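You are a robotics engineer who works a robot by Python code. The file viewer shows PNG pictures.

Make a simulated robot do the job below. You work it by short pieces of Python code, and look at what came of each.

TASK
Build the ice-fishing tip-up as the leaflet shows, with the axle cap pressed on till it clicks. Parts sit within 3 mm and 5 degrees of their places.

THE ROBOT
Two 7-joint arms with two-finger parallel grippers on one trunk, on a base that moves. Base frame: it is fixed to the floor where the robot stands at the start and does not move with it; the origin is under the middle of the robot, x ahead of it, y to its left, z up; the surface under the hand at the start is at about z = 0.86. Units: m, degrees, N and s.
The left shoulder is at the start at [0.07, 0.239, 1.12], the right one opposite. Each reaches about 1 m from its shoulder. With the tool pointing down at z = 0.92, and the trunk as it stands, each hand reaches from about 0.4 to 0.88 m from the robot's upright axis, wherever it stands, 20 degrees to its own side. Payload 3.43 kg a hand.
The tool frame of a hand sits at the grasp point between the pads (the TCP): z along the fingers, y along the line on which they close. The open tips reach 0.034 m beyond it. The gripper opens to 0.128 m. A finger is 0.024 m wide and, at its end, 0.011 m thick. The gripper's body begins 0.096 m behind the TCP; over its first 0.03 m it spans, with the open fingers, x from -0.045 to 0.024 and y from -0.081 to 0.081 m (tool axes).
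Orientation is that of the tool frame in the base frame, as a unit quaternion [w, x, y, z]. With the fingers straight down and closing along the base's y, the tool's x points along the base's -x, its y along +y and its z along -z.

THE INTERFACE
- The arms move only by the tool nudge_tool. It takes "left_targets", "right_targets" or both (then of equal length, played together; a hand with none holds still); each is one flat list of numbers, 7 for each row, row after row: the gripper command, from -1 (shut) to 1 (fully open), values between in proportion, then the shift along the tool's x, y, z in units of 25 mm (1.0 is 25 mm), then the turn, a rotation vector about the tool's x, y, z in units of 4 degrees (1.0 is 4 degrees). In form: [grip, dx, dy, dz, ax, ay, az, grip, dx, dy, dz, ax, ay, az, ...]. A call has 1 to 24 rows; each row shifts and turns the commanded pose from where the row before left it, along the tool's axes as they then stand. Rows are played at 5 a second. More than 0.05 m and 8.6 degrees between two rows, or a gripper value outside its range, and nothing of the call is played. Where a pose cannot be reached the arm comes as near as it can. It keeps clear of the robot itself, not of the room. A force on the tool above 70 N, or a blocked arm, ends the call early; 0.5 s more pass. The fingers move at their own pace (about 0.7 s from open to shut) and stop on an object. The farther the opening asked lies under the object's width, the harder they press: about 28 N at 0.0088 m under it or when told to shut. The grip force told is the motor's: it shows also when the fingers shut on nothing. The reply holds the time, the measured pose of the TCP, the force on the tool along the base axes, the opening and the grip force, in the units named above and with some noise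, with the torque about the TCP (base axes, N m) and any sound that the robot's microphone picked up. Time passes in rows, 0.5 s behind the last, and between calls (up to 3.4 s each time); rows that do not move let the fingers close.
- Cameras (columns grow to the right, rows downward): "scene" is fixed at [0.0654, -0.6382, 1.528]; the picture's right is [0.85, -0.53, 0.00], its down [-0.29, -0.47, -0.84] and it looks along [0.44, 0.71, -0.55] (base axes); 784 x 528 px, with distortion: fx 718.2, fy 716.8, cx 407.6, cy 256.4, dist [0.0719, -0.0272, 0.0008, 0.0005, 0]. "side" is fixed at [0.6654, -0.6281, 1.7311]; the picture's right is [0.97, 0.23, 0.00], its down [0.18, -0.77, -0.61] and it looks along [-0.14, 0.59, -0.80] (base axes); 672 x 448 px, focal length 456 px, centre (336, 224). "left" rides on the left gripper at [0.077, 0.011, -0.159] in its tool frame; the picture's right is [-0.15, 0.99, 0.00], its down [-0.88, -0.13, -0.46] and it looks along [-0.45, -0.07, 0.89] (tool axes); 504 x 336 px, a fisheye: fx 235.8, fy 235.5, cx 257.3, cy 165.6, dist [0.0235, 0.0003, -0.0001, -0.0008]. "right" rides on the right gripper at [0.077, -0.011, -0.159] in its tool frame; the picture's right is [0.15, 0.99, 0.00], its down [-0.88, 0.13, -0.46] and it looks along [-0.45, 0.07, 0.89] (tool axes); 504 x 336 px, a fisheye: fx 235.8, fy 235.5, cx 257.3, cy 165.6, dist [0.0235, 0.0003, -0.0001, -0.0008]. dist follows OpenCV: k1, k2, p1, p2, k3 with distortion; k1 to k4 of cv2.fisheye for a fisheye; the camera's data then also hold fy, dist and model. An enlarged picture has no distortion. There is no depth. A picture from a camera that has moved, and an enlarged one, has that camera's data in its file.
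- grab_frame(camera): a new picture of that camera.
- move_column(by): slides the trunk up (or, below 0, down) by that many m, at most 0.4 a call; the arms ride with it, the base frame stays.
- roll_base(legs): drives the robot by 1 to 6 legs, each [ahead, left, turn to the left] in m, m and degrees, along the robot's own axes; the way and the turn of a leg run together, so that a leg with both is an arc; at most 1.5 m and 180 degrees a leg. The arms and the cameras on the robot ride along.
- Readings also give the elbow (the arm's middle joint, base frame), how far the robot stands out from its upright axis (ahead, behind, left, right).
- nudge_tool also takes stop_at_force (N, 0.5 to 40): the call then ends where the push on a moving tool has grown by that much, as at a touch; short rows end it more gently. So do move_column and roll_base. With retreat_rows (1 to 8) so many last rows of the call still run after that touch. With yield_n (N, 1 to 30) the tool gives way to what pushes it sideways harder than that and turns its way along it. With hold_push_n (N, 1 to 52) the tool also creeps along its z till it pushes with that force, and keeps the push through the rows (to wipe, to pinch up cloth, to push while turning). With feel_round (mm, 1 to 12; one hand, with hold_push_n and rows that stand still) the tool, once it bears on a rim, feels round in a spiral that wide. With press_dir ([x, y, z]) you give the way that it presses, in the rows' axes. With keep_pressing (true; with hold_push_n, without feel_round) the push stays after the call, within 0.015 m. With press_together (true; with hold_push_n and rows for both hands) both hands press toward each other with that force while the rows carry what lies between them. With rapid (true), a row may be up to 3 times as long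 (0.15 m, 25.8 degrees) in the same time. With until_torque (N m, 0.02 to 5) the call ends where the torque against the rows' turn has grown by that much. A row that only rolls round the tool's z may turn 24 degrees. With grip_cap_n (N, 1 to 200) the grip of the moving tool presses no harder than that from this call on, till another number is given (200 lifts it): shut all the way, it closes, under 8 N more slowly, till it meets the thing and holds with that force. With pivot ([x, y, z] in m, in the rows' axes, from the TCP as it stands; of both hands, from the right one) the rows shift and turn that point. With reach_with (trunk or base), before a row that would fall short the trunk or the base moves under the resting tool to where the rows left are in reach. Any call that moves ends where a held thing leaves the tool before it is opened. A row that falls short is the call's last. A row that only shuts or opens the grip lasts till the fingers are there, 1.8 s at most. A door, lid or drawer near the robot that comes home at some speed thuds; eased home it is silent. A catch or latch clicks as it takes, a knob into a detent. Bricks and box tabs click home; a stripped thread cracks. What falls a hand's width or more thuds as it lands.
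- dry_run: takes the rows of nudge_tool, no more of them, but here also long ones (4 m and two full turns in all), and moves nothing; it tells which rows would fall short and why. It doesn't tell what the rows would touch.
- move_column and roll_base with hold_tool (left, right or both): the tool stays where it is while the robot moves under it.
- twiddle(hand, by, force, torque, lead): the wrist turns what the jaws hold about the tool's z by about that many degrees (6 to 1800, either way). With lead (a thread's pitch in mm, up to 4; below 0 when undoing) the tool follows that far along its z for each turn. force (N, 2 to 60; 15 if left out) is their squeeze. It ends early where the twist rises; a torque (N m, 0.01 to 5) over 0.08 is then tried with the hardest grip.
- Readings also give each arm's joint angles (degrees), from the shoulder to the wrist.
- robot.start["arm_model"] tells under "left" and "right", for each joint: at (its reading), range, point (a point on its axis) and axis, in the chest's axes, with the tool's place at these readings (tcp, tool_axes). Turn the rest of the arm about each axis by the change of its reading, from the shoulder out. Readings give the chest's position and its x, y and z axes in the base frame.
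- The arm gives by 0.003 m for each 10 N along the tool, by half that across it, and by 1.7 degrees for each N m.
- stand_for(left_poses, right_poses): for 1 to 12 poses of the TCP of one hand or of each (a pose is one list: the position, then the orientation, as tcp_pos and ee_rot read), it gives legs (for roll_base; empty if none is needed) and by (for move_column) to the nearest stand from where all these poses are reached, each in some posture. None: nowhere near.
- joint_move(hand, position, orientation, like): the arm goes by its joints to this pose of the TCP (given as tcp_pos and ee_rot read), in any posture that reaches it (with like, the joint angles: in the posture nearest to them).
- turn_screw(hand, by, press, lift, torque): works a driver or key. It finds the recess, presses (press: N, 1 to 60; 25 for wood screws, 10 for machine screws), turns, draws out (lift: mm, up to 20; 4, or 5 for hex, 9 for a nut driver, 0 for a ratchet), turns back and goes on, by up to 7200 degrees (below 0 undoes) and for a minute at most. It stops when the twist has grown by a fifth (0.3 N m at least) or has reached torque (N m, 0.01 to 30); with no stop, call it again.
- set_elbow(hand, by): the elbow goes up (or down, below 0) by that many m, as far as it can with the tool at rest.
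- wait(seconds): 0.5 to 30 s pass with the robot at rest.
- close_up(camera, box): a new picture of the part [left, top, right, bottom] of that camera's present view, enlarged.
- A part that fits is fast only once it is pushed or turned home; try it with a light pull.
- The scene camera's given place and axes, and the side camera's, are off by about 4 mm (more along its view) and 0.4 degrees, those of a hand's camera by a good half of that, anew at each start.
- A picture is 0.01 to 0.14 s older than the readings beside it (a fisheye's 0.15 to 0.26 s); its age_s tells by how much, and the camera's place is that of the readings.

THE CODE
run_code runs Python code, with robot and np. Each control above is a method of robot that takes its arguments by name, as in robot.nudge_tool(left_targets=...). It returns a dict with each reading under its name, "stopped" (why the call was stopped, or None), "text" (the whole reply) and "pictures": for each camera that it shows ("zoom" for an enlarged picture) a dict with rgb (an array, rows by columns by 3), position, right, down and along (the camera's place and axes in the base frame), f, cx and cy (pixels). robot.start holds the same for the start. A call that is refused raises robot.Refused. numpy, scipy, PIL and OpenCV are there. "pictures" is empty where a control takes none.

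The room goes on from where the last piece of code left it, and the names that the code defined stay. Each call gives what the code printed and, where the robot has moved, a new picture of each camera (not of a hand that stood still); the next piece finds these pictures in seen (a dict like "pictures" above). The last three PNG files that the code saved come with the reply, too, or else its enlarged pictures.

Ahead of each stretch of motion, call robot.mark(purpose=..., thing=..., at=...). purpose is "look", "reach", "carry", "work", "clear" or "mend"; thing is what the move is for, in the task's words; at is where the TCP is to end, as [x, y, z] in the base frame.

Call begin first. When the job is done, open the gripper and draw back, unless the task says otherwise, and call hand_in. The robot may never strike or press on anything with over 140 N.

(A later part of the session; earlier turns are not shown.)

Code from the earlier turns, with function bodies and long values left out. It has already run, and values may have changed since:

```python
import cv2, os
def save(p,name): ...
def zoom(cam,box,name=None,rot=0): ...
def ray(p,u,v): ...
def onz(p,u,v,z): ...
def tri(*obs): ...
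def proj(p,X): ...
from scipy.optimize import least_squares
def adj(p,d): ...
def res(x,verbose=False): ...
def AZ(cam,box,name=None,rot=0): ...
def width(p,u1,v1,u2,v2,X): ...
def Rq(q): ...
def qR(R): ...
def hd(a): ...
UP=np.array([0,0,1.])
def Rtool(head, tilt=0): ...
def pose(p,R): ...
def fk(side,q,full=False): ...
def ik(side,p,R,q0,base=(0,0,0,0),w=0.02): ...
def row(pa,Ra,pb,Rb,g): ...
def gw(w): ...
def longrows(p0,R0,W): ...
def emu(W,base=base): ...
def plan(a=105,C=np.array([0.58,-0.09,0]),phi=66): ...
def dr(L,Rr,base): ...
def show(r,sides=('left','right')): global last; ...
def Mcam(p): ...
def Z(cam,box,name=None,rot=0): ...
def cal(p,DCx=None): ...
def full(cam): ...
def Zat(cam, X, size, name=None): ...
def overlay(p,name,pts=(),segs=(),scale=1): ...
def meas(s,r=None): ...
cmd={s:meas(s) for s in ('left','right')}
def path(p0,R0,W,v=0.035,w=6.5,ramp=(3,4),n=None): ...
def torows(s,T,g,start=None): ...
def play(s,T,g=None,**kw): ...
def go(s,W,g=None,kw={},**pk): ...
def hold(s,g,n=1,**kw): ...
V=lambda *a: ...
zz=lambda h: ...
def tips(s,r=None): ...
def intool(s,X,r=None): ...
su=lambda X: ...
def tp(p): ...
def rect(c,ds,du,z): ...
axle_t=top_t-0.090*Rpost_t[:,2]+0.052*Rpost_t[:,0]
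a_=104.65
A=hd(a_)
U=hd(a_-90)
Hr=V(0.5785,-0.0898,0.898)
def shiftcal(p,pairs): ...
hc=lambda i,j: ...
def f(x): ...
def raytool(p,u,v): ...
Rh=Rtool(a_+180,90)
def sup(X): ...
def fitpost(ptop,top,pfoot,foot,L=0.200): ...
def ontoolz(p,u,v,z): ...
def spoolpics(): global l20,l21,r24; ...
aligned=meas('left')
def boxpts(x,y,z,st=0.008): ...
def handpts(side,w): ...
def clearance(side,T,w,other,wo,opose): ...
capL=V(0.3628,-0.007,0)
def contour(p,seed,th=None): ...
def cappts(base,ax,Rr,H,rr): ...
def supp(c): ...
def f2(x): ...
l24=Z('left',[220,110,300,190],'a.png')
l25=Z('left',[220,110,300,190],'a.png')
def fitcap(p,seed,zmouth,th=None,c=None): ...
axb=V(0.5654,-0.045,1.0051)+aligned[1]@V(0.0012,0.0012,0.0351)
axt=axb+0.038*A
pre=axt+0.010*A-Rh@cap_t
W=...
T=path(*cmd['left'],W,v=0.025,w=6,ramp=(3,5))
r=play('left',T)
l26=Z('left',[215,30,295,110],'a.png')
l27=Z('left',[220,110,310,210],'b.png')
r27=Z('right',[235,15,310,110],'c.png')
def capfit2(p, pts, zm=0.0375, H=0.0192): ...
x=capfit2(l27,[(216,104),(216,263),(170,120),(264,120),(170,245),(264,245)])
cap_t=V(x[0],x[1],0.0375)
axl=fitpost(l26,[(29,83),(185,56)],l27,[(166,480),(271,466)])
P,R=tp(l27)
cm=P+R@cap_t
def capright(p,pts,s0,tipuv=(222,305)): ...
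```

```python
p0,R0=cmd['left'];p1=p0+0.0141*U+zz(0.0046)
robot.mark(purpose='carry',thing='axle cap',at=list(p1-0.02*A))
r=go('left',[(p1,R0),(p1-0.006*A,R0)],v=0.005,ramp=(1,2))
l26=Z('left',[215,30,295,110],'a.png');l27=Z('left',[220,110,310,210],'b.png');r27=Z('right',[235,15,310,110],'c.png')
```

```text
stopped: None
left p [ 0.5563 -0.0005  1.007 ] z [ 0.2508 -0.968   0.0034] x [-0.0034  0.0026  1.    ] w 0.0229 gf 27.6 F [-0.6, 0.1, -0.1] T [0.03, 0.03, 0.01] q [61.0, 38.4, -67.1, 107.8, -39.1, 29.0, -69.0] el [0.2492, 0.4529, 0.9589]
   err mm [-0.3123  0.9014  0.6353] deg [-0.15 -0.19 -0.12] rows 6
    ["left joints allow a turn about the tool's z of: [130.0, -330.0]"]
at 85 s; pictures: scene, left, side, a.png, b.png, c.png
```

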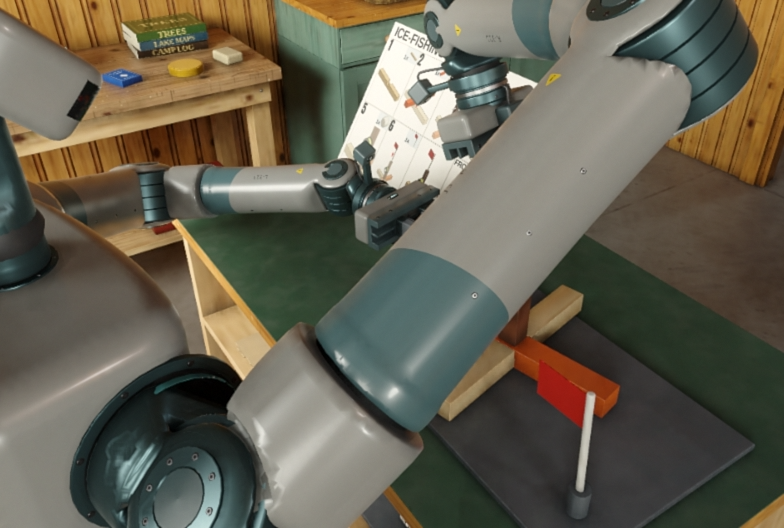

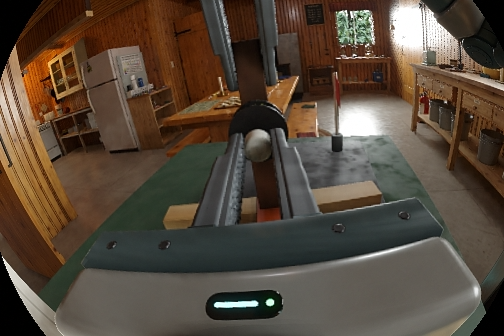

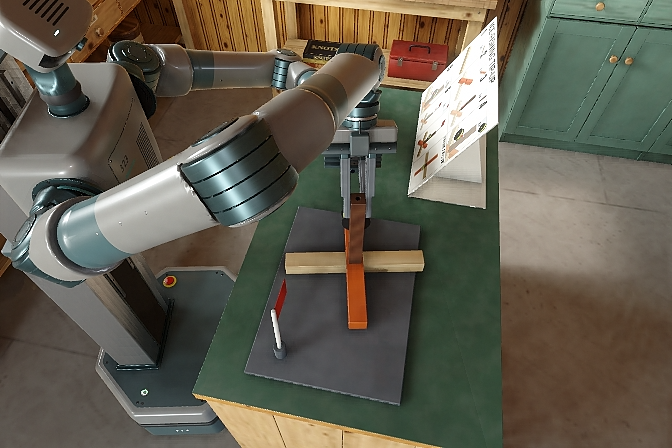

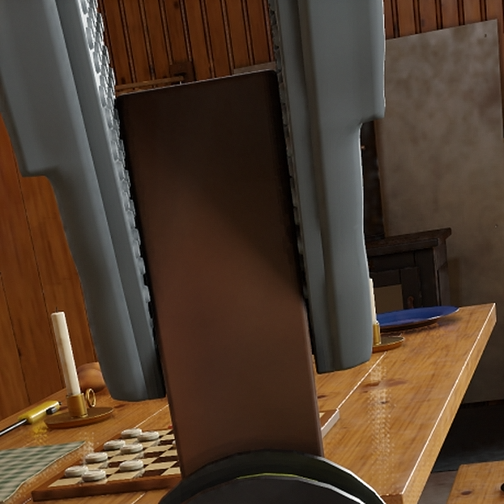

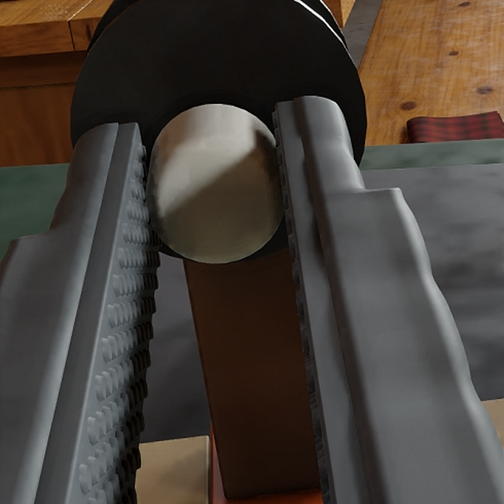

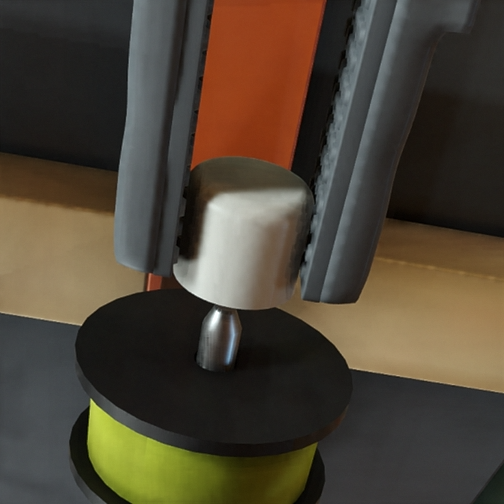

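```python
axl=fitpost(l26,[(116,96),(276,69)],l27,[(226,499),(333,486)])
P,R=tp(l27);cm=P+R@cap_t;print('mouth - tip',sup(cm-axl),'axis',sup(R[:,2]))
# the spool's rim in the left picture
q=cal(l27);th=np.linspace(0,2*np.pi,180)
rim=[(71,130),(80,78),(110,28),(363,100),(366,135),(345,50),(250,261)]
def f3(x):
    c=axl-0.011*A+x[0]*U+zz(x[1]);hull=cv2.convexHull(proj(q,c+0.029*(np.outer(np.cos(th),U)+np.outer(np.sin(th),UP))).astype('float32'))
    return np.array([cv2.pointPolygonTest(hull,(float(u),float(v)),True) for u,v in rim])
s=least_squares(f3,[1e-4,1e-4],x_scale=0.001,jac=lambda x:np.array([(f3(x+e)-f3(x-e))/2e-4 for e in np.eye(2)*1e-4]).T);print('spool centre - axle',s.x*1000,s.fun.round(1))
capright(r27,[(244,156),(244,310),(173,268),(300,288),(193,167),(306,183)],(cm-axl)@A,(224,305))
P2,R2=tp(r27);tipR=P2+R2@axle_t;o,d=ray(cal(r27),224,305);tipR=o+d*((tipR-o)@d)
ring=lambda c,r_:[(c+r_*(np.cos(a)*U+np.sin(a)*UP),c+r_*(np.cos(a+.2)*U+np.sin(a+.2)*UP)) for a in np.arange(0,6.3,.2)]
g=(cm-axl)@A
overlay(r27,'a.png',segs=ring(tipR+(g+.001)*A,.0115)+ring(tipR+(g+.0182)*A,.0115)+ring(tipR-.011*A,.029),scale=2)
```

```text
foot [ 0.5745 -0.079   0.8968 -0.0004] [ 0.4  0.1 -0.4 -0.2  0.9 -0.1 -0.9  0.3]
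mouth - tip [ 5.1343  0.6023 -0.8015] axis [-999.9821   -2.8566    2.2194]
spool centre - axle [ 0.2555 -1.0226] [1.1 1.7 0.  1.9 0.6 0.  1.3]
right cam u,z [1.1381 1.8026] [ 0.5  2.8 -1.6 -3.1  0.1  2.3]
at 85 s; pictures: a.png
```

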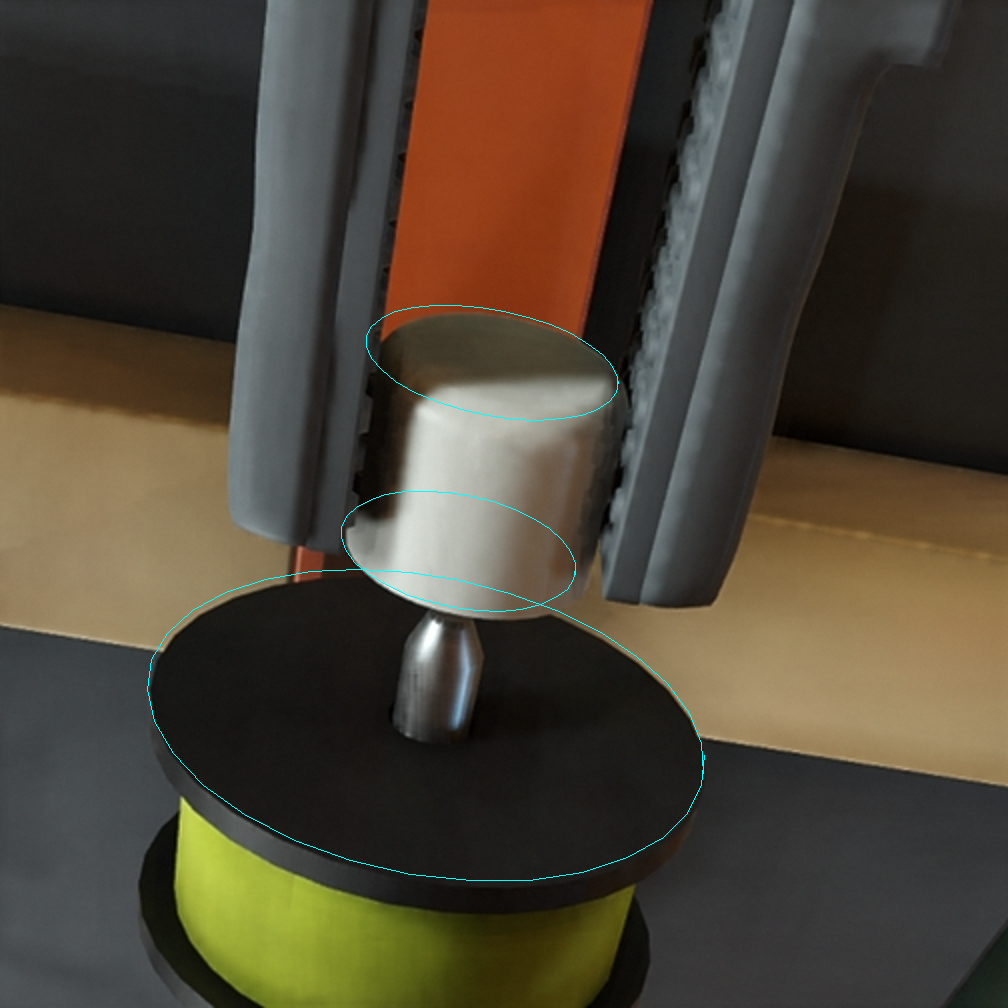

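```python
p0,R0=cmd['left'];p1=p0-0.00085*U+zz(0.0002);cap0=meas('left')[0]
robot.mark(purpose='work',thing='axle cap',at=list(p1-0.016*A))
T=[(p1-0.001*A,R0)]+path(p1-0.001*A,R0,[(p1-0.017*A,R0)],v=0.002,ramp=(0,0))
r=play('left',T,stop_at_force=6);show(r,('right',));print(sup(meas('left')[0]-cap0))
r28=Z('right',[235,15,310,110],'a.png')
```

```text
stopped: stopped in row 10 (left hand): the force on the tool changed by as much as was asked; the commanded pose now lies on the row's line, as far along as the tool got
left p [ 0.5573 -0.0123  1.0082] z [ 0.2519 -0.9677  0.0042] x [-0.0025  0.0037  1.    ] w 0.0229 gf 28.2 F [0.3, 0.7, 0.9] T [-0.05, -0.01, 0.01] q [61.7, 37.2, -68.0, 108.0, -40.0, 27.5, -68.1] el [0.2577, 0.4504, 0.9608]
   err mm [-2.7895  5.7637  1.6353] deg [-0.21 -0.14 -0.06] rows 10
    ["left joints allow a turn about the tool's z of: [130.0, -330.0]", "stopped in row 10 (left hand): the force on the tool changed by as much as was asked; the commanded pose now lies on the row's line, as far along as the tool got"]
stopped: stopped in row 10 (left hand): the force on the tool changed by as much as was asked; the commanded pose now lies on the row's line, as far along as the tool got
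right p [ 0.5752 -0.0786  1.0827] z [ 0.1063 -0.3935 -0.9131] x [-0.2298  0.8838 -0.4076] w 0.0276 gf 27.9 F [0.6, 1.3, 15.8] T [-0.14, 0.12, 0.02] q [128.2, 14.5, -115.6, 96.0, -62.7, 97.1, -21.2] el [0.4826, -0.313, 1.37]
[-11.6693  -2.0169   1.2   ]
at 87 s; pictures: scene, left, side, a.png
```

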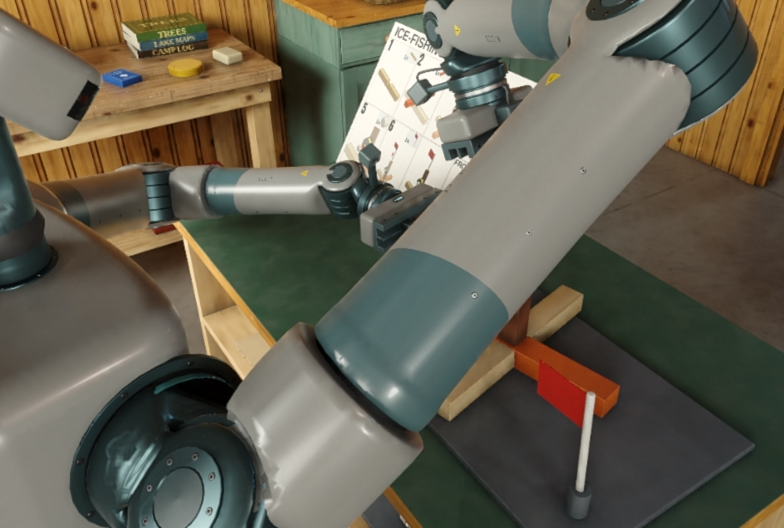

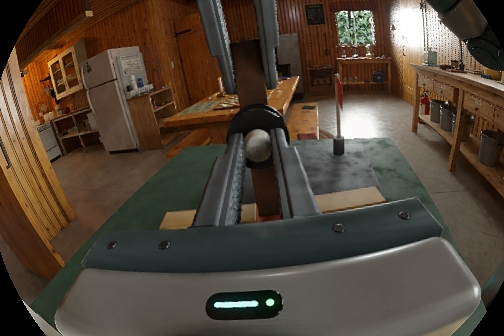

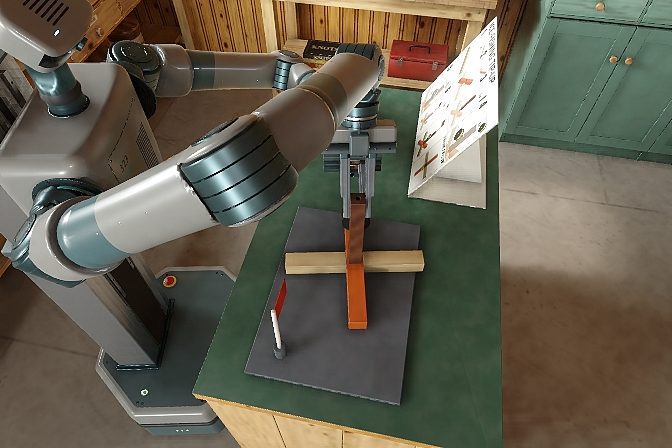

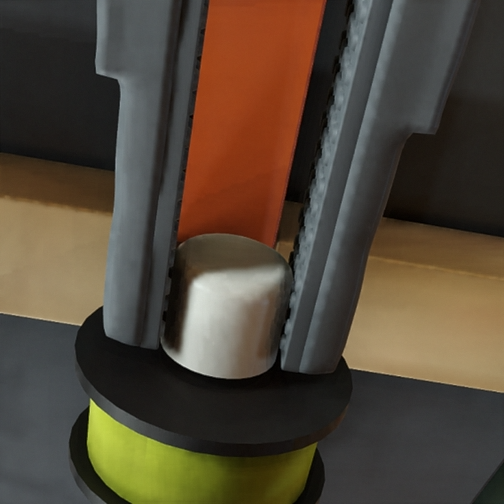

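```python
cap1=meas('left')[0]
r=hold('left',-1,n=10,hold_push_n=20);show(r,('right',));print(sup(meas('left')[0]-cap1))
print(r['text'])
r29=Z('right',[235,15,310,110],'a.png')
l28=Z('left',[220,110,310,210],'b.png')
```

```text
stopped: None
left p [ 0.5595 -0.0158  1.0087] z [ 0.2511 -0.968   0.0053] x [-0.0036  0.0046  1.    ] w 0.0229 gf 28.3 F [-7.3, 19.4, 3.0] T [-0.12, -0.02, -0.09] q [62.0, 36.6, -68.3, 107.7, -40.4, 27.1, -67.7] el [0.2594, 0.4463, 0.9609]
   err mm [ 2.2 -3.5  0.5] deg [-0.05 -0.06 -0.05] rows 10
    ["left joints allow a turn about the tool's z of: [130.0, -330.0]", 'heard: snap']
stopped: None
right p [ 0.5773 -0.0809  1.0833] z [ 0.1042 -0.3927 -0.9137] x [-0.2275  0.885  -0.4063] w 0.0276 gf 28.3 F [4.1, -8.8, 17.3] T [-0.03, 0.17, -0.06] q [128.1, 15.0, -115.8, 96.0, -62.7, 97.1, -21.3] el [0.4784, -0.3135, 1.3681]
[-3.9426  1.2433  0.5   ]
t: 89.6
left_tcp_pos: [0.5595, -0.0158, 1.0087]
left_ee_rot: [0.433, 0.557, -0.432, 0.561]
left_ft_force: [-7.3, 19.4, 3.0]
left_mean force: [-5.83, 14.73, 2.79]
left_torque: [-0.12, -0.02, -0.09]
left_width: 0.0229
left_grip_force: 28.3
left_joint angles: [62.0, 36.6, -68.3, 107.7, -40.4, 27.1, -67.7]
left_elbow: [0.2594, 0.4463, 0.9609]
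right_tcp_pos: [0.5773, -0.0809, 1.0833]
right_ee_rot: [0.165, 0.599, 0.773, -0.126]
right_ft_force: [4.1, -8.8, 17.3]
right_mean force: [2.79, -6.43, 15.97]
right_still pressing with: 16
right_torque: [-0.03, 0.17, -0.06]
right_width: 0.0276
right_grip_force: 28.3
right_joint angles: [128.1, 15.0, -115.8, 96.0, -62.7, 97.1, -21.3]
right_elbow: [0.4784, -0.3135, 1.3681]
left joints allow a turn about the tool's z of: [130.0, -330.0]
trunk travel left (down, up): [-0.601, 0.339]
robot x, y, heading: [-0.0006, -0.1119, 14.7]
stands out: [0.631, 0.299, 0.552, 0.395]
chest position: [0.002, -0.1081, 1.1206]
chest axes: [[0.9663, 0.2575, -0.0026], [-0.2575, 0.9663, -0.0022], [0.002, 0.0028, 1.0]]
heard: snap
at 90 s; pictures: scene, left, side, a.png, b.png
```

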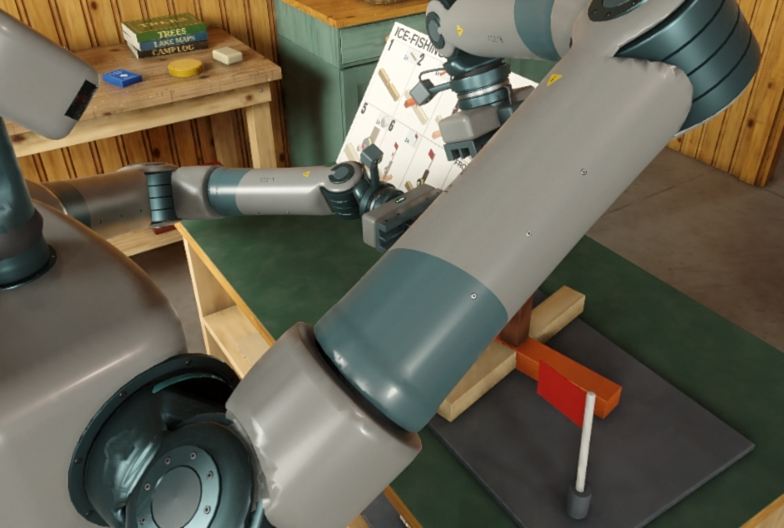

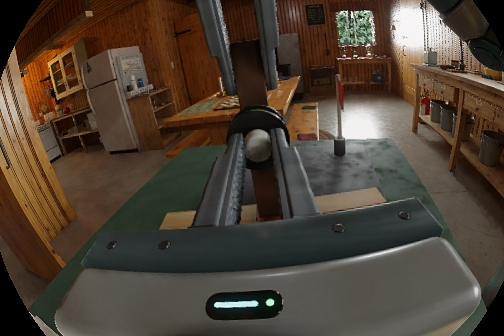

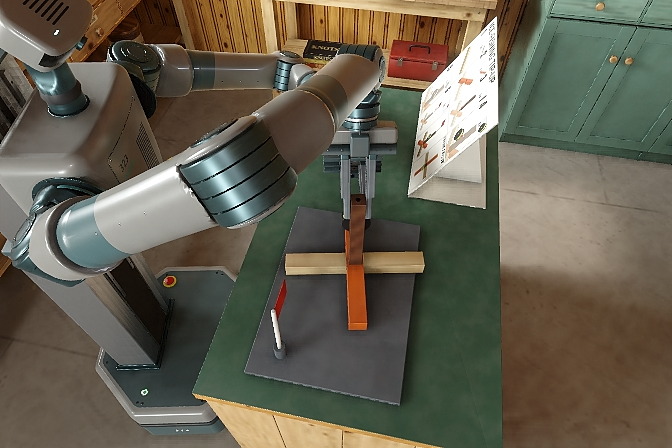

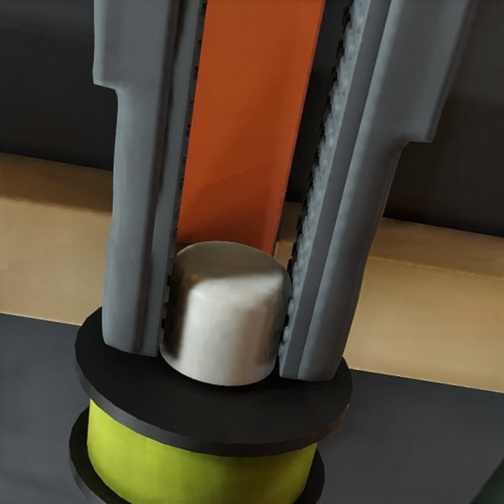

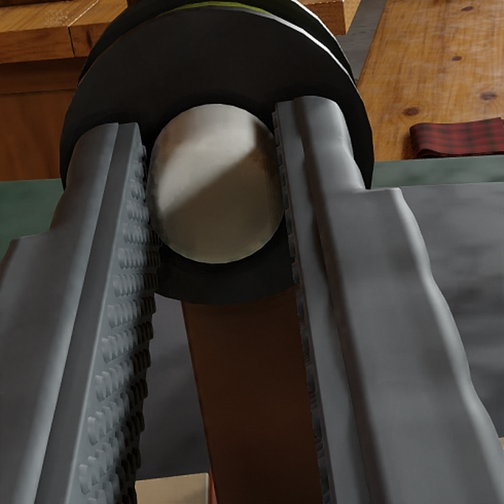

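```python
def ringfit(p,pts,shape,x0,tipuv=(223,305)):
    q=cal(p);P2,R2=tp(p);tipR=P2+R2@axle_t;o,d=ray(q,*tipuv);tipR=o+d*((tipR-o)@d)
    def f(x):
        hull=cv2.convexHull(proj(q,shape(tipR+x[0]*A+x[1]*U)).astype('float32'))
        return np.array([cv2.pointPolygonTest(hull,(float(u),float(v)),True) for u,v in pts])
    s=least_squares(f,x0,x_scale=0.001,jac=lambda x:np.array([(f(x+e)-f(x-e))/2e-4 for e in np.eye(2)*1e-4]).T);print(s.x*1000,s.fun.round(1))
capshape=lambda c:cappts(c,A,0.0119,0.0192,0.0022)
ringfit(r28,[(226,234),(222,378),(162,340),(278,360)],capshape,[-0.007,0.0001])
ringfit(r29,[(226,241),(222,385),(161,346),(278,367)],capshape,[-0.007,0.0001])
disc=lambda c:c-zz(0.0005)+0.029*(np.outer(np.cos(th),U)+np.outer(np.sin(th),UP))
ringfit(r27,[(76,343),(352,385),(250,441),(170,289),(150,425)],disc,[-0.011,0.0001])
r30=Z('right',[235,55,300,125],'a.png')
```

```text
[-9.8448  0.9951] [ 0.7  1.5 -1.7 -1.7]
[-11.2965   1.0868] [ 0.1  1.2 -2.5 -2.6]
[-11.8564   0.4772] [ 0.7  0.2  2.4  1.1 -1.2]
at 90 s; pictures: a.png
```

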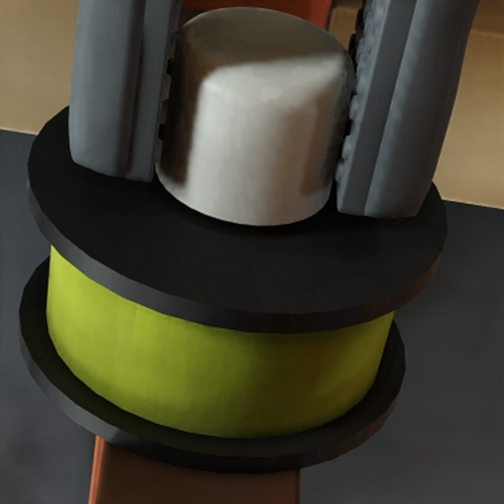

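```python
cap2=meas('left')[0]
robot.mark(purpose='work',thing='axle cap',at=list(cap2+0.002*A))
cmd['left']=meas('left')
r=hold('left',-1,n=7,hold_push_n=4,press_dir=[0,0,-1]);show(r,('right',));print(sup(meas('left')[0]-cap2))
r31=Z('right',[235,15,310,110],'a.png')
```

```text
stopped: None
left p [ 0.5562 -0.0061  1.0069] z [ 0.2492 -0.9685  0.0034] x [-0.0034  0.0026  1.    ] w 0.0229 gf 28.3 F [0.9, -0.6, 0.4] T [-0.01, 0.02, 0.01] q [61.2, 37.8, -67.3, 108.1, -40.1, 28.3, -68.1] el [0.2491, 0.4508, 0.9586]
   err mm [-3.3  9.7 -1.8] deg [ 0.11  0.01 -0.11] rows 7
    ["left joints allow a turn about the tool's z of: [130.0, -330.0]", 'heard: pop']
stopped: None
right p [ 0.5761 -0.0805  1.0842] z [ 0.106  -0.4001 -0.9103] x [-0.231   0.8805 -0.4139] w 0.0276 gf 27.7 F [-0.8, -1.7, 15.3] T [-0.28, 0.11, -0.03] q [128.1, 14.4, -115.8, 95.8, -62.8, 97.4, -21.3] el [0.4789, -0.3107, 1.3699]
[10.2193 -0.7394 -1.8   ]
at 91 s; pictures: scene, left, side, a.png
```

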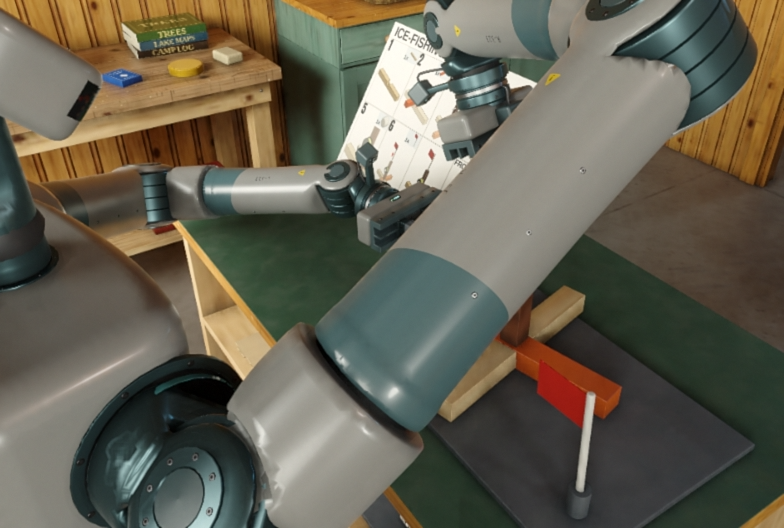

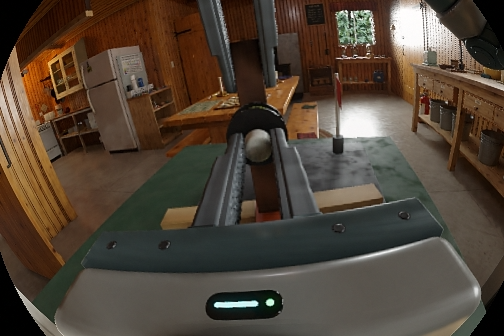

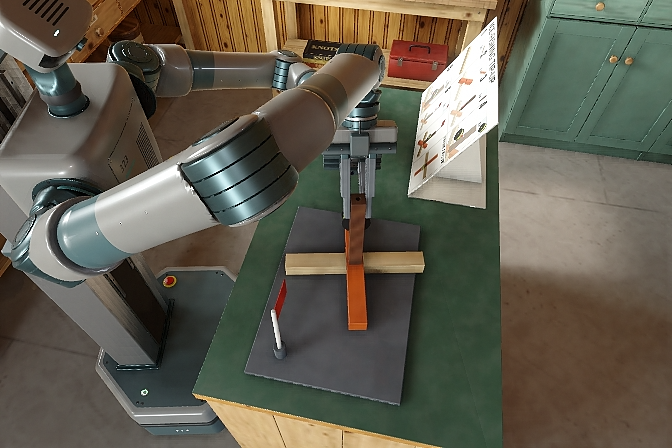

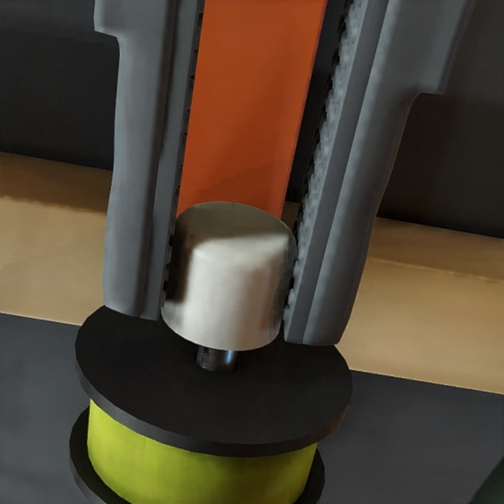

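```python
cmd['left']=(meas('left')[0],cmd['left'][1])
p0,R0=cmd['left']
robot.mark(purpose='mend',thing='axle cap',at=list(p0-0.009*A))
r=play('left',path(p0,R0,[(p0-0.0065*A,R0)],v=0.002,ramp=(0,0)),stop_at_force=4)
cap1=meas('left')[0]
r=hold('left',-1,n=9,hold_push_n=17);show(r,('right',));print(sup(meas('left')[0]-cap1))
r32=Z('right',[235,15,310,110],'a.png')
```

```text
stopped: None
left p [ 0.5568 -0.013   1.0085] z [ 0.2549 -0.967   0.0031] x [-0.0014  0.0028  1.    ] w 0.0229 gf 27.8 F [1.6, 0.9, 1.5] T [-0.05, -0.01, 0.07] q [61.6, 37.2, -67.8, 108.2, -40.5, 27.4, -67.6] el [0.2561, 0.4451, 0.9609]
   err mm [-1.0439 -0.6113  1.6   ] deg [0.1  0.13 0.23] rows 4
    ["left joints allow a turn about the tool's z of: [130.0, -330.0]"]
stopped: None
left p [ 0.5589 -0.0169  1.0085] z [ 0.2538 -0.9672  0.0045] x [-0.0045  0.0035  1.    ] w 0.0229 gf 28.0 F [-4.4, 16.6, 1.5] T [-0.08, 0.02, -0.02] q [61.9, 36.6, -68.2, 107.9, -41.0, 27.0, -67.2] el [0.2598, 0.446, 0.9611]
   err mm [ 1.0561 -4.5113  1.6   ] deg [ 0.06 -0.05  0.16] rows 9
    ["left joints allow a turn about the tool's z of: [130.0, -330.0]", 'heard: snap']
stopped: None
right p [ 0.5757 -0.0814  1.0828] z [ 0.1063 -0.3935 -0.9131] x [-0.2298  0.8838 -0.4076] w 0.0276 gf 28.2 F [2.7, -8.5, 14.1] T [0.08, 0.14, -0.05] q [128.1, 15.0, -115.7, 96.1, -62.8, 97.1, -21.4] el [0.479, -0.3184, 1.368]
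[-4.3043  1.0454  0.    ]
at 95 s; pictures: scene, left, side, a.png
```

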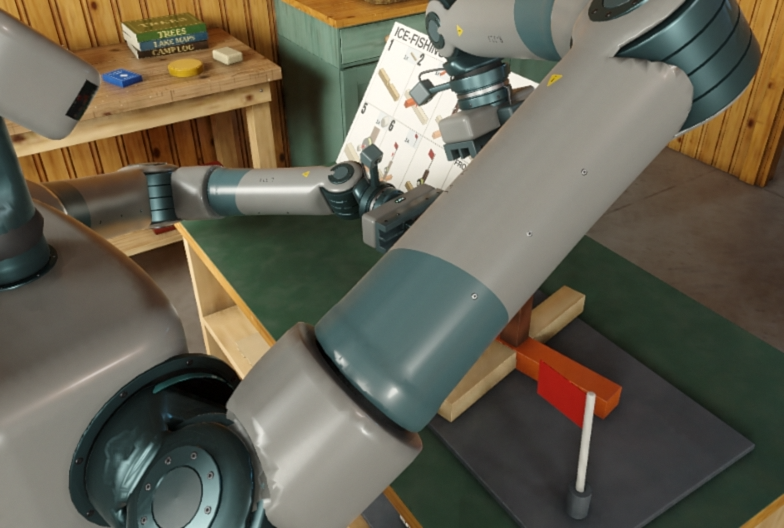

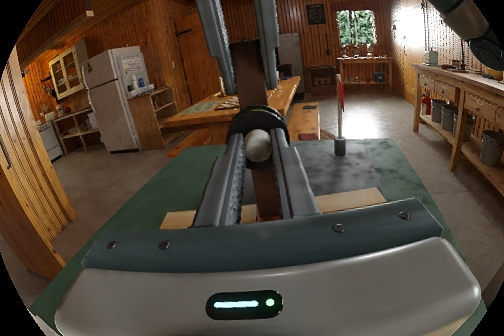

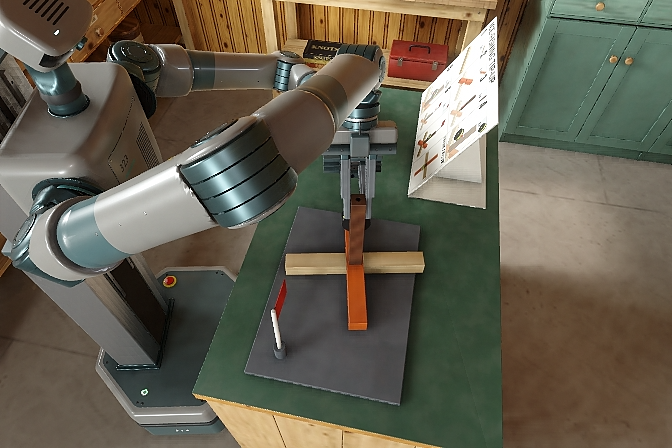

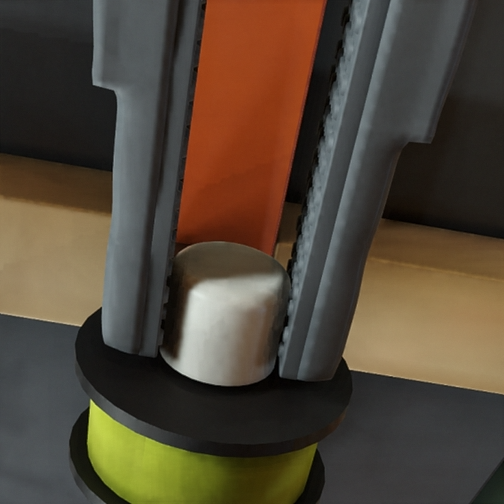

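```python
cmd['left']=(meas('left')[0],cmd['left'][1]);p0,R0=cmd['left']
lrest=p0+0.13*A+zz(0.03)
robot.mark(purpose='clear',thing='axle cap',at=list(lrest))
r=hold('left',gw(0.05))
r=go('left',[(p0+0.06*A,R0),(lrest,R0)],v=0.025,ramp=(3,3));show(r,('right',))
r33=Z('right',[235,15,310,110],'a.png')
l29=Zat('left',Hr+zz(0.11),0.26,'b.png')
s24=Zat('side',V(0.481,-0.30,0.96),0.2,'c.png')
```

```text
stopped: None
left p [ 0.559  -0.0219  1.0077] z [ 0.25   -0.9682  0.0067] x [-0.0067  0.0052  1.    ] w 0.0495 gf 0.0 F [-2.4, 4.9, 0.5] T [-0.03, -0.06, -0.04] q [61.8, 36.2, -68.4, 108.0, -41.2, 26.5, -67.2] el [0.2617, 0.444, 0.96]
   err mm [ 0.1 -5.  -0.8] deg [-0.03 -0.18 -0.06] rows 1
    ["left joints allow a turn about the tool's z of: [130.0, -330.0]"]
stopped: None
left p [0.526  0.1008 1.0367] z [ 0.2519 -0.9677  0.0042] x [-0.0025  0.0037  1.    ] w 0.0498 gf 0.1 F [0.6, 1.2, -0.4] T [-0.02, 0.01, -0.02] q [57.3, 49.0, -57.1, 109.0, -33.3, 40.1, -70.2] el [0.1805, 0.5018, 0.9716]
   err mm [-0.0212 -8.0735 -1.8   ] deg [0.05 0.06 0.05] rows 9
    ["left joints allow a turn about the tool's z of: [130.0, -320.0]"]
stopped: None
right p [ 0.5765 -0.0812  1.084 ] z [ 0.1087 -0.3998 -0.9101] x [-0.2304  0.8805 -0.4143] w 0.0276 gf 27.9 F [1.2, -1.4, 15.7] T [-0.35, 0.02, -0.01] q [128.2, 14.4, -115.8, 96.0, -62.9, 97.4, -21.2] el [0.4764, -0.3113, 1.3708]
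at 98 s; pictures: scene, left, side, a.png, b.png, c.png
```

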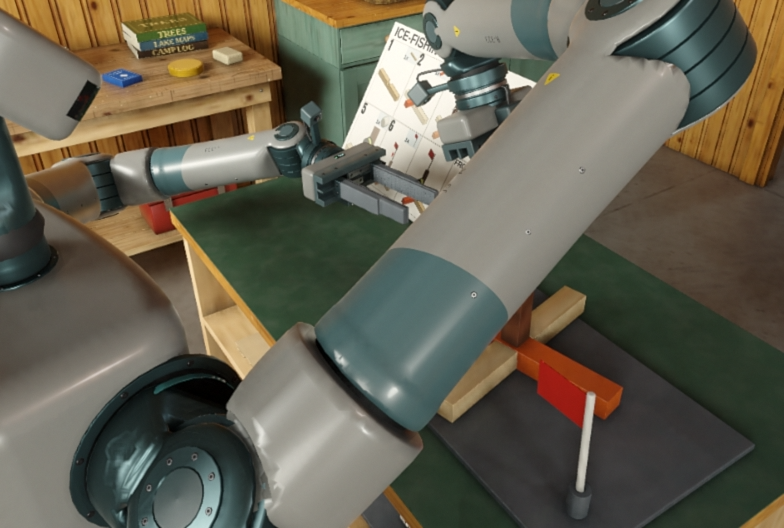

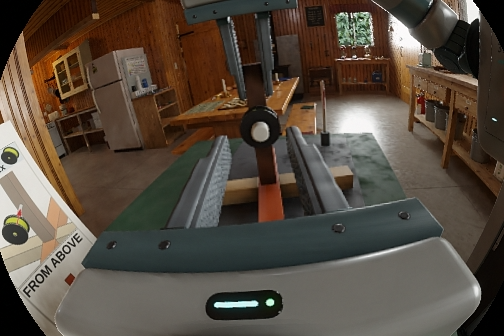

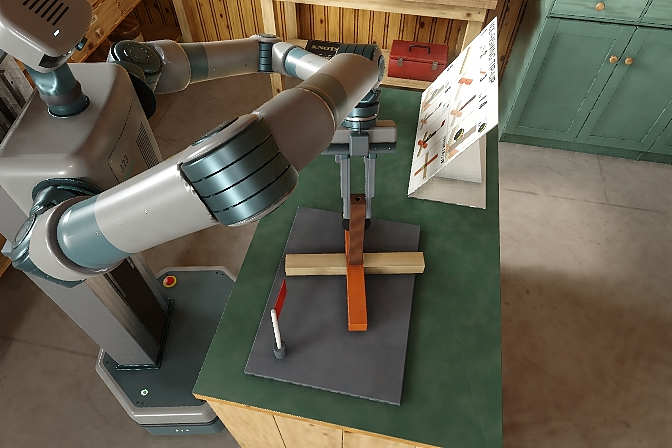

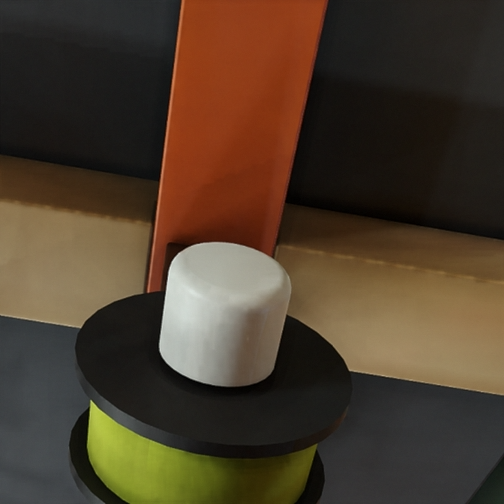

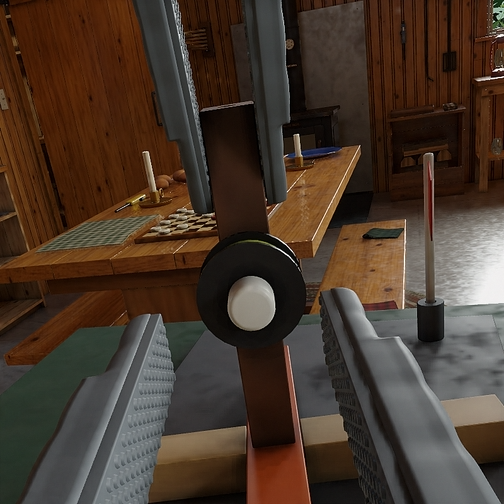

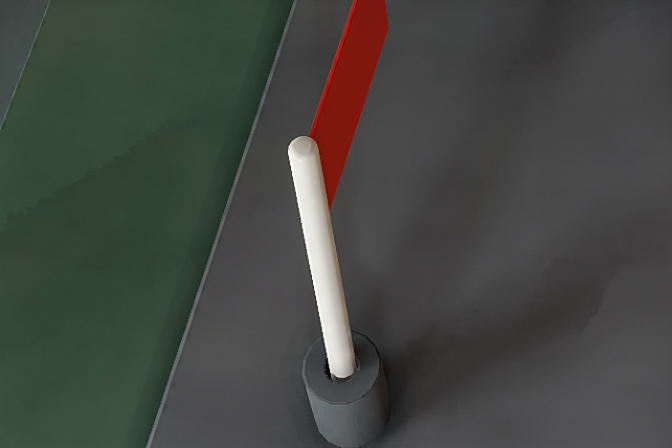

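```python
c22=Zat('scene',V(0.481,-0.29,0.955),0.27,'a.png')
l30=Zat('left',V(0.481,-0.30,0.955),0.2,'b.png')
r34=Zat('right',V(0.481,-0.29,0.98),0.17,'c.png')
```

```text
at 98 s; pictures: a.png, b.png, c.png
```

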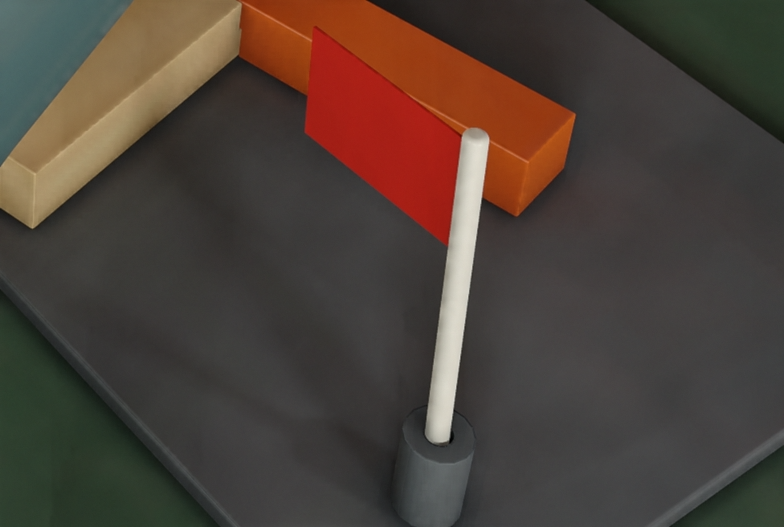

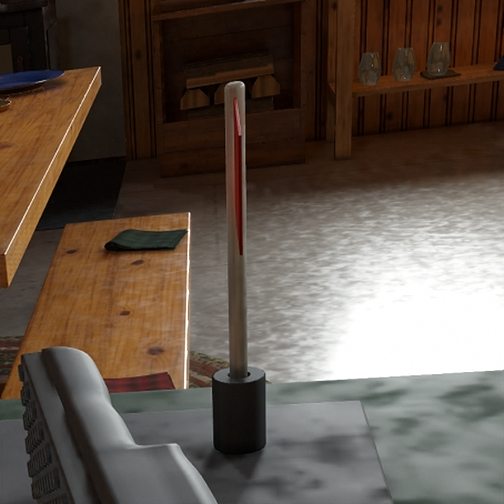

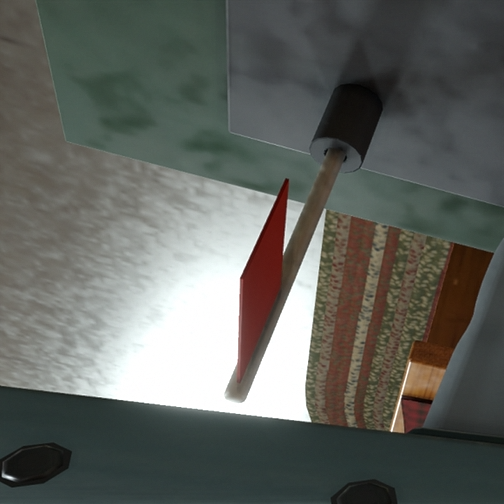

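```python
ft,e1=tri((cal(c22),476,133),(cal(s24),303,147));fb,e2=tri((cal(c22),438,435),(cal(s24),342,367))
fc,e3=tri((cal(c22),316,26),(s2a,238,25));fc2=tri((cal(c22),305,132),(s2a,243,72))
print(ft,e1,fb,e2,fc,e3,fc2)
e=(ft-fb)/np.linalg.norm(ft-fb);print('axis',e,np.degrees(np.arccos(e[2])))
xd=(fc-ft)-((fc-ft)@e)*e;print(np.linalg.norm(xd));xd/=np.linalg.norm(xd);print('cloth heading',np.degrees(np.arctan2(xd[1],xd[0])))
Rf=np.c_[xd,np.cross(-e,xd),-e]
fg=ft-0.008*e+V(-0.001,0,0)
P0_,R0_=meas('right')
W=[(P0_+zz(0.085)+0.01*A,R0_),(V(0.50,-0.26,1.19),Rtool(94,-6)),(fg+0.10*e,Rf),(fg+0.062*e,Rf)]
T=path(P0_,R0_,W,v=0.028,w=6,ramp=(3,5))
for p,R in T: print(p,sup(p+0.034*R[:,2]-V(0.58,-0.093,1.098)).round())
print(robot.dry_run(right_targets=sum(torows('right',T+[(fg,Rf)],0,start=(P0_,R0_)),[]))['text'])
```

```text
[ 0.4817 -0.3113  1.0322] [0.2 0.2] [ 0.4817 -0.3192  0.901 ] [0.1 0.1] [ 0.4794 -0.242   1.0241] [0.4 0.4] (array([ 0.4796, -0.2456,  0.9772]), array([1.8, 1.8]))
axis [-0.0006  0.0602  0.9982] 3.4486921520477645
0.06968648603092423
cloth heading 91.85150253330389
[ 0.5763 -0.0807  1.0886] [ -1.  -0. -40.]
[ 0.5755 -0.0803  1.1025] [ -1.  -1. -26.]
[ 0.5725 -0.0838  1.1252] [-3. -5. -4.]
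[ 0.5659 -0.0963  1.149 ] [-13. -15.  20.]
[ 0.5569 -0.1167  1.1655] [-29. -29.  36.]
[ 0.5469 -0.1409  1.175 ] [-48. -45.  45.]
[ 0.5367 -0.1664  1.1796] [-69. -61.  49.]
[ 0.5266 -0.1922  1.1817] [-90. -77.  50.]
[ 0.5163 -0.2182  1.1818] [-111.  -94.   50.]
[ 0.5061 -0.2439  1.1788] [-132. -110.   47.]
[ 0.4963 -0.2683  1.17  ] [-152. -126.   38.]
[ 0.4886 -0.2868  1.1511] [-167. -138.   19.]
[ 0.484  -0.2981  1.1292] [-176. -145.   -3.]
[ 0.4817 -0.3042  1.1109] [-182. -149.  -21.]
[ 0.4808 -0.3069  1.0972] [-184. -151.  -35.]
[ 0.4806 -0.3078  1.0889] [-185. -151.  -43.]
[ 0.4806 -0.308   1.0861] [-185. -151.  -46.]
every row is in reach
at 98 s; pictures: scene, side
```

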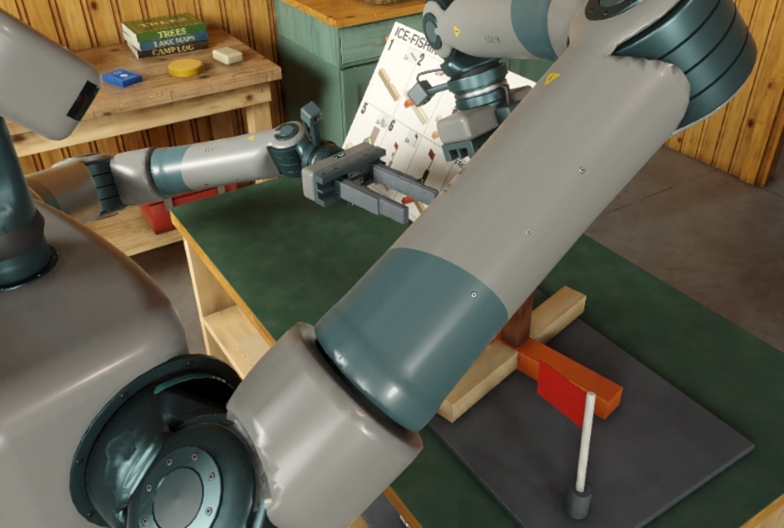

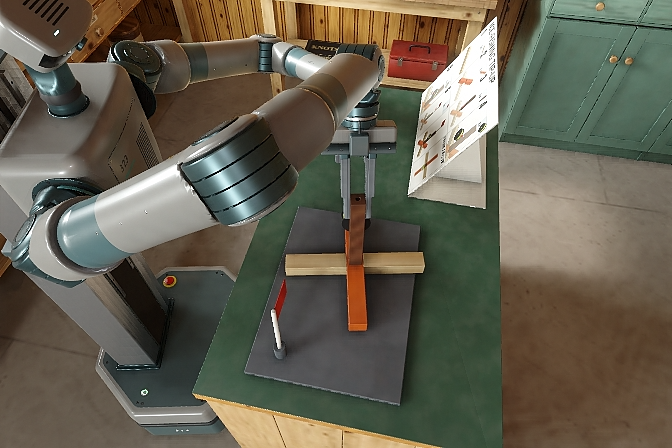

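```python
robot.mark(purpose='clear',thing='post',at=list(P0_+zz(0.08)))
cmd['right']=(P0_,R0_)
r=hold('right',gw(0.066))
cmd['right']=meas('right');p0,R0=cmd['right']
W=[(p0+zz(0.115)+0.005*A,R0),(V(0.50,-0.26,1.19),Rtool(94,-6)),(fg+0.11*e,Rf),(fg+0.072*e,Rf)]
T=path(p0,R0,W,v=0.025,w=6,ramp=(4,5))
robot.mark(purpose='reach',thing='flag',at=list(fg))
r=play('right',T,[gw(0.066)]*9+[gw(0.04)]*(len(T)-9))
r35=Zat('right',ft,0.12,'a.png')
l31=Zat('left',ft+zz(0.01),0.12);overlay(l31,'b.png',tips('right')+[ft])
s25=Zat('side',V(0.58,-0.093,1.0),0.42,'c.png')
```

```text
stopped: None
right p [ 0.5749 -0.08    1.0769] z [ 0.108  -0.3919 -0.9137] x [-0.2322  0.8837 -0.4065] w 0.0657 gf 0.0 F [0.2, 1.2, 0.6] T [0.04, 0.04, 0.01] q [127.9, 14.7, -115.8, 96.7, -63.0, 96.5, -20.6] el [0.4801, -0.3116, 1.3688]
   err mm [-1.6  1.2 -7.1] deg [0.49 0.08 0.08] rows 1
    ["right joints allow a turn about the tool's z of: [210.0, -150.0]"]
stopped: None
right p [ 0.4801 -0.3079  1.0957] z [-0.0034 -0.0552 -0.9985] x [-0.0298  0.998  -0.0551] w 0.0399 gf 0.1 F [0.8, 0.6, 0.1] T [-0.03, -0.01, 0.0] q [141.5, 58.3, -114.8, 126.8, -58.3, 94.8, -13.8] el [0.381, -0.616, 1.3034]
   err mm [-0.5228 -0.4784 -0.4283] deg [ 0.28  0.22 -0.15] rows 20
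    ["right joints allow a turn about the tool's z of: [190.0, -170.0]"]
at 104 s; pictures: scene, right, side, a.png, b.png, c.png
```

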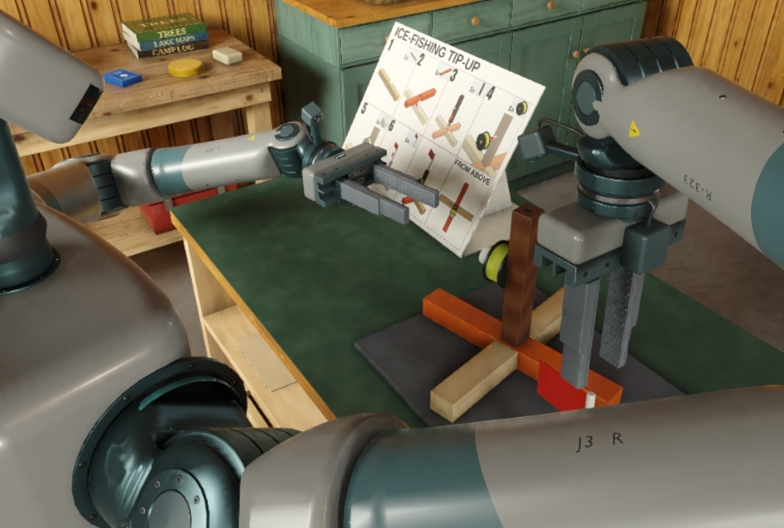

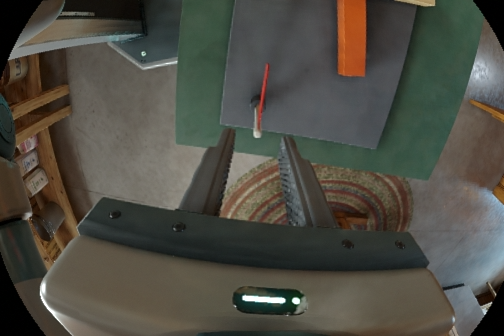

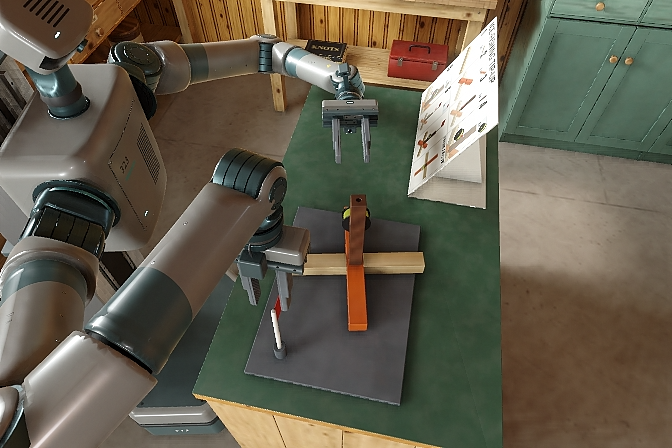

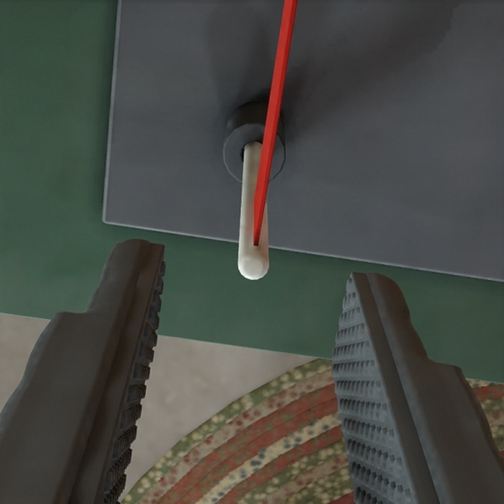

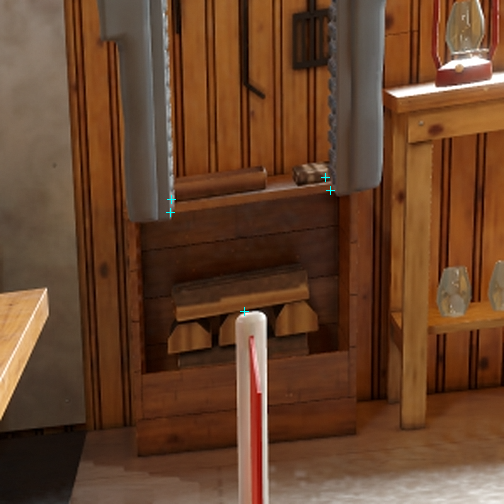

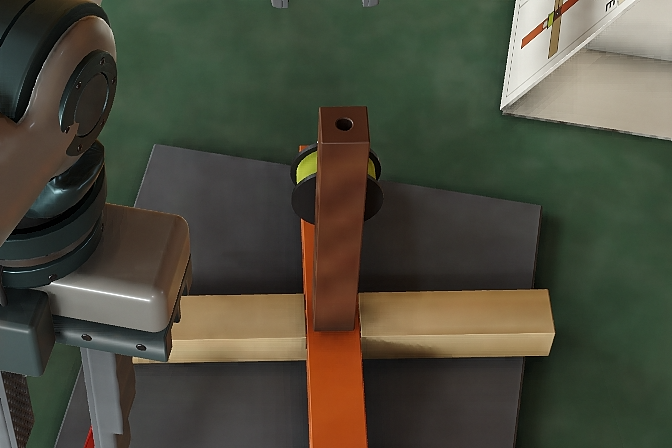

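```python
print('rod top in tool',ontoolz(r35,253,265,0.064),'rod at holder',ontoolz(r35,254,152,0.064+0.1315))
c23=Zat('scene',V(0.58,-0.09,1.0),0.36,'a.png')
c24=Zat('scene',V(0.58,-0.093,1.097),0.08,'b.png')
s26=Zat('side',V(0.58,-0.093,1.097),0.08,'c.png')
```

```text
rod top in tool [-0.001   0.0006  0.064 ] rod at holder [-0.0024  0.0016  0.1955]
at 104 s; pictures: a.png, b.png, c.png
```

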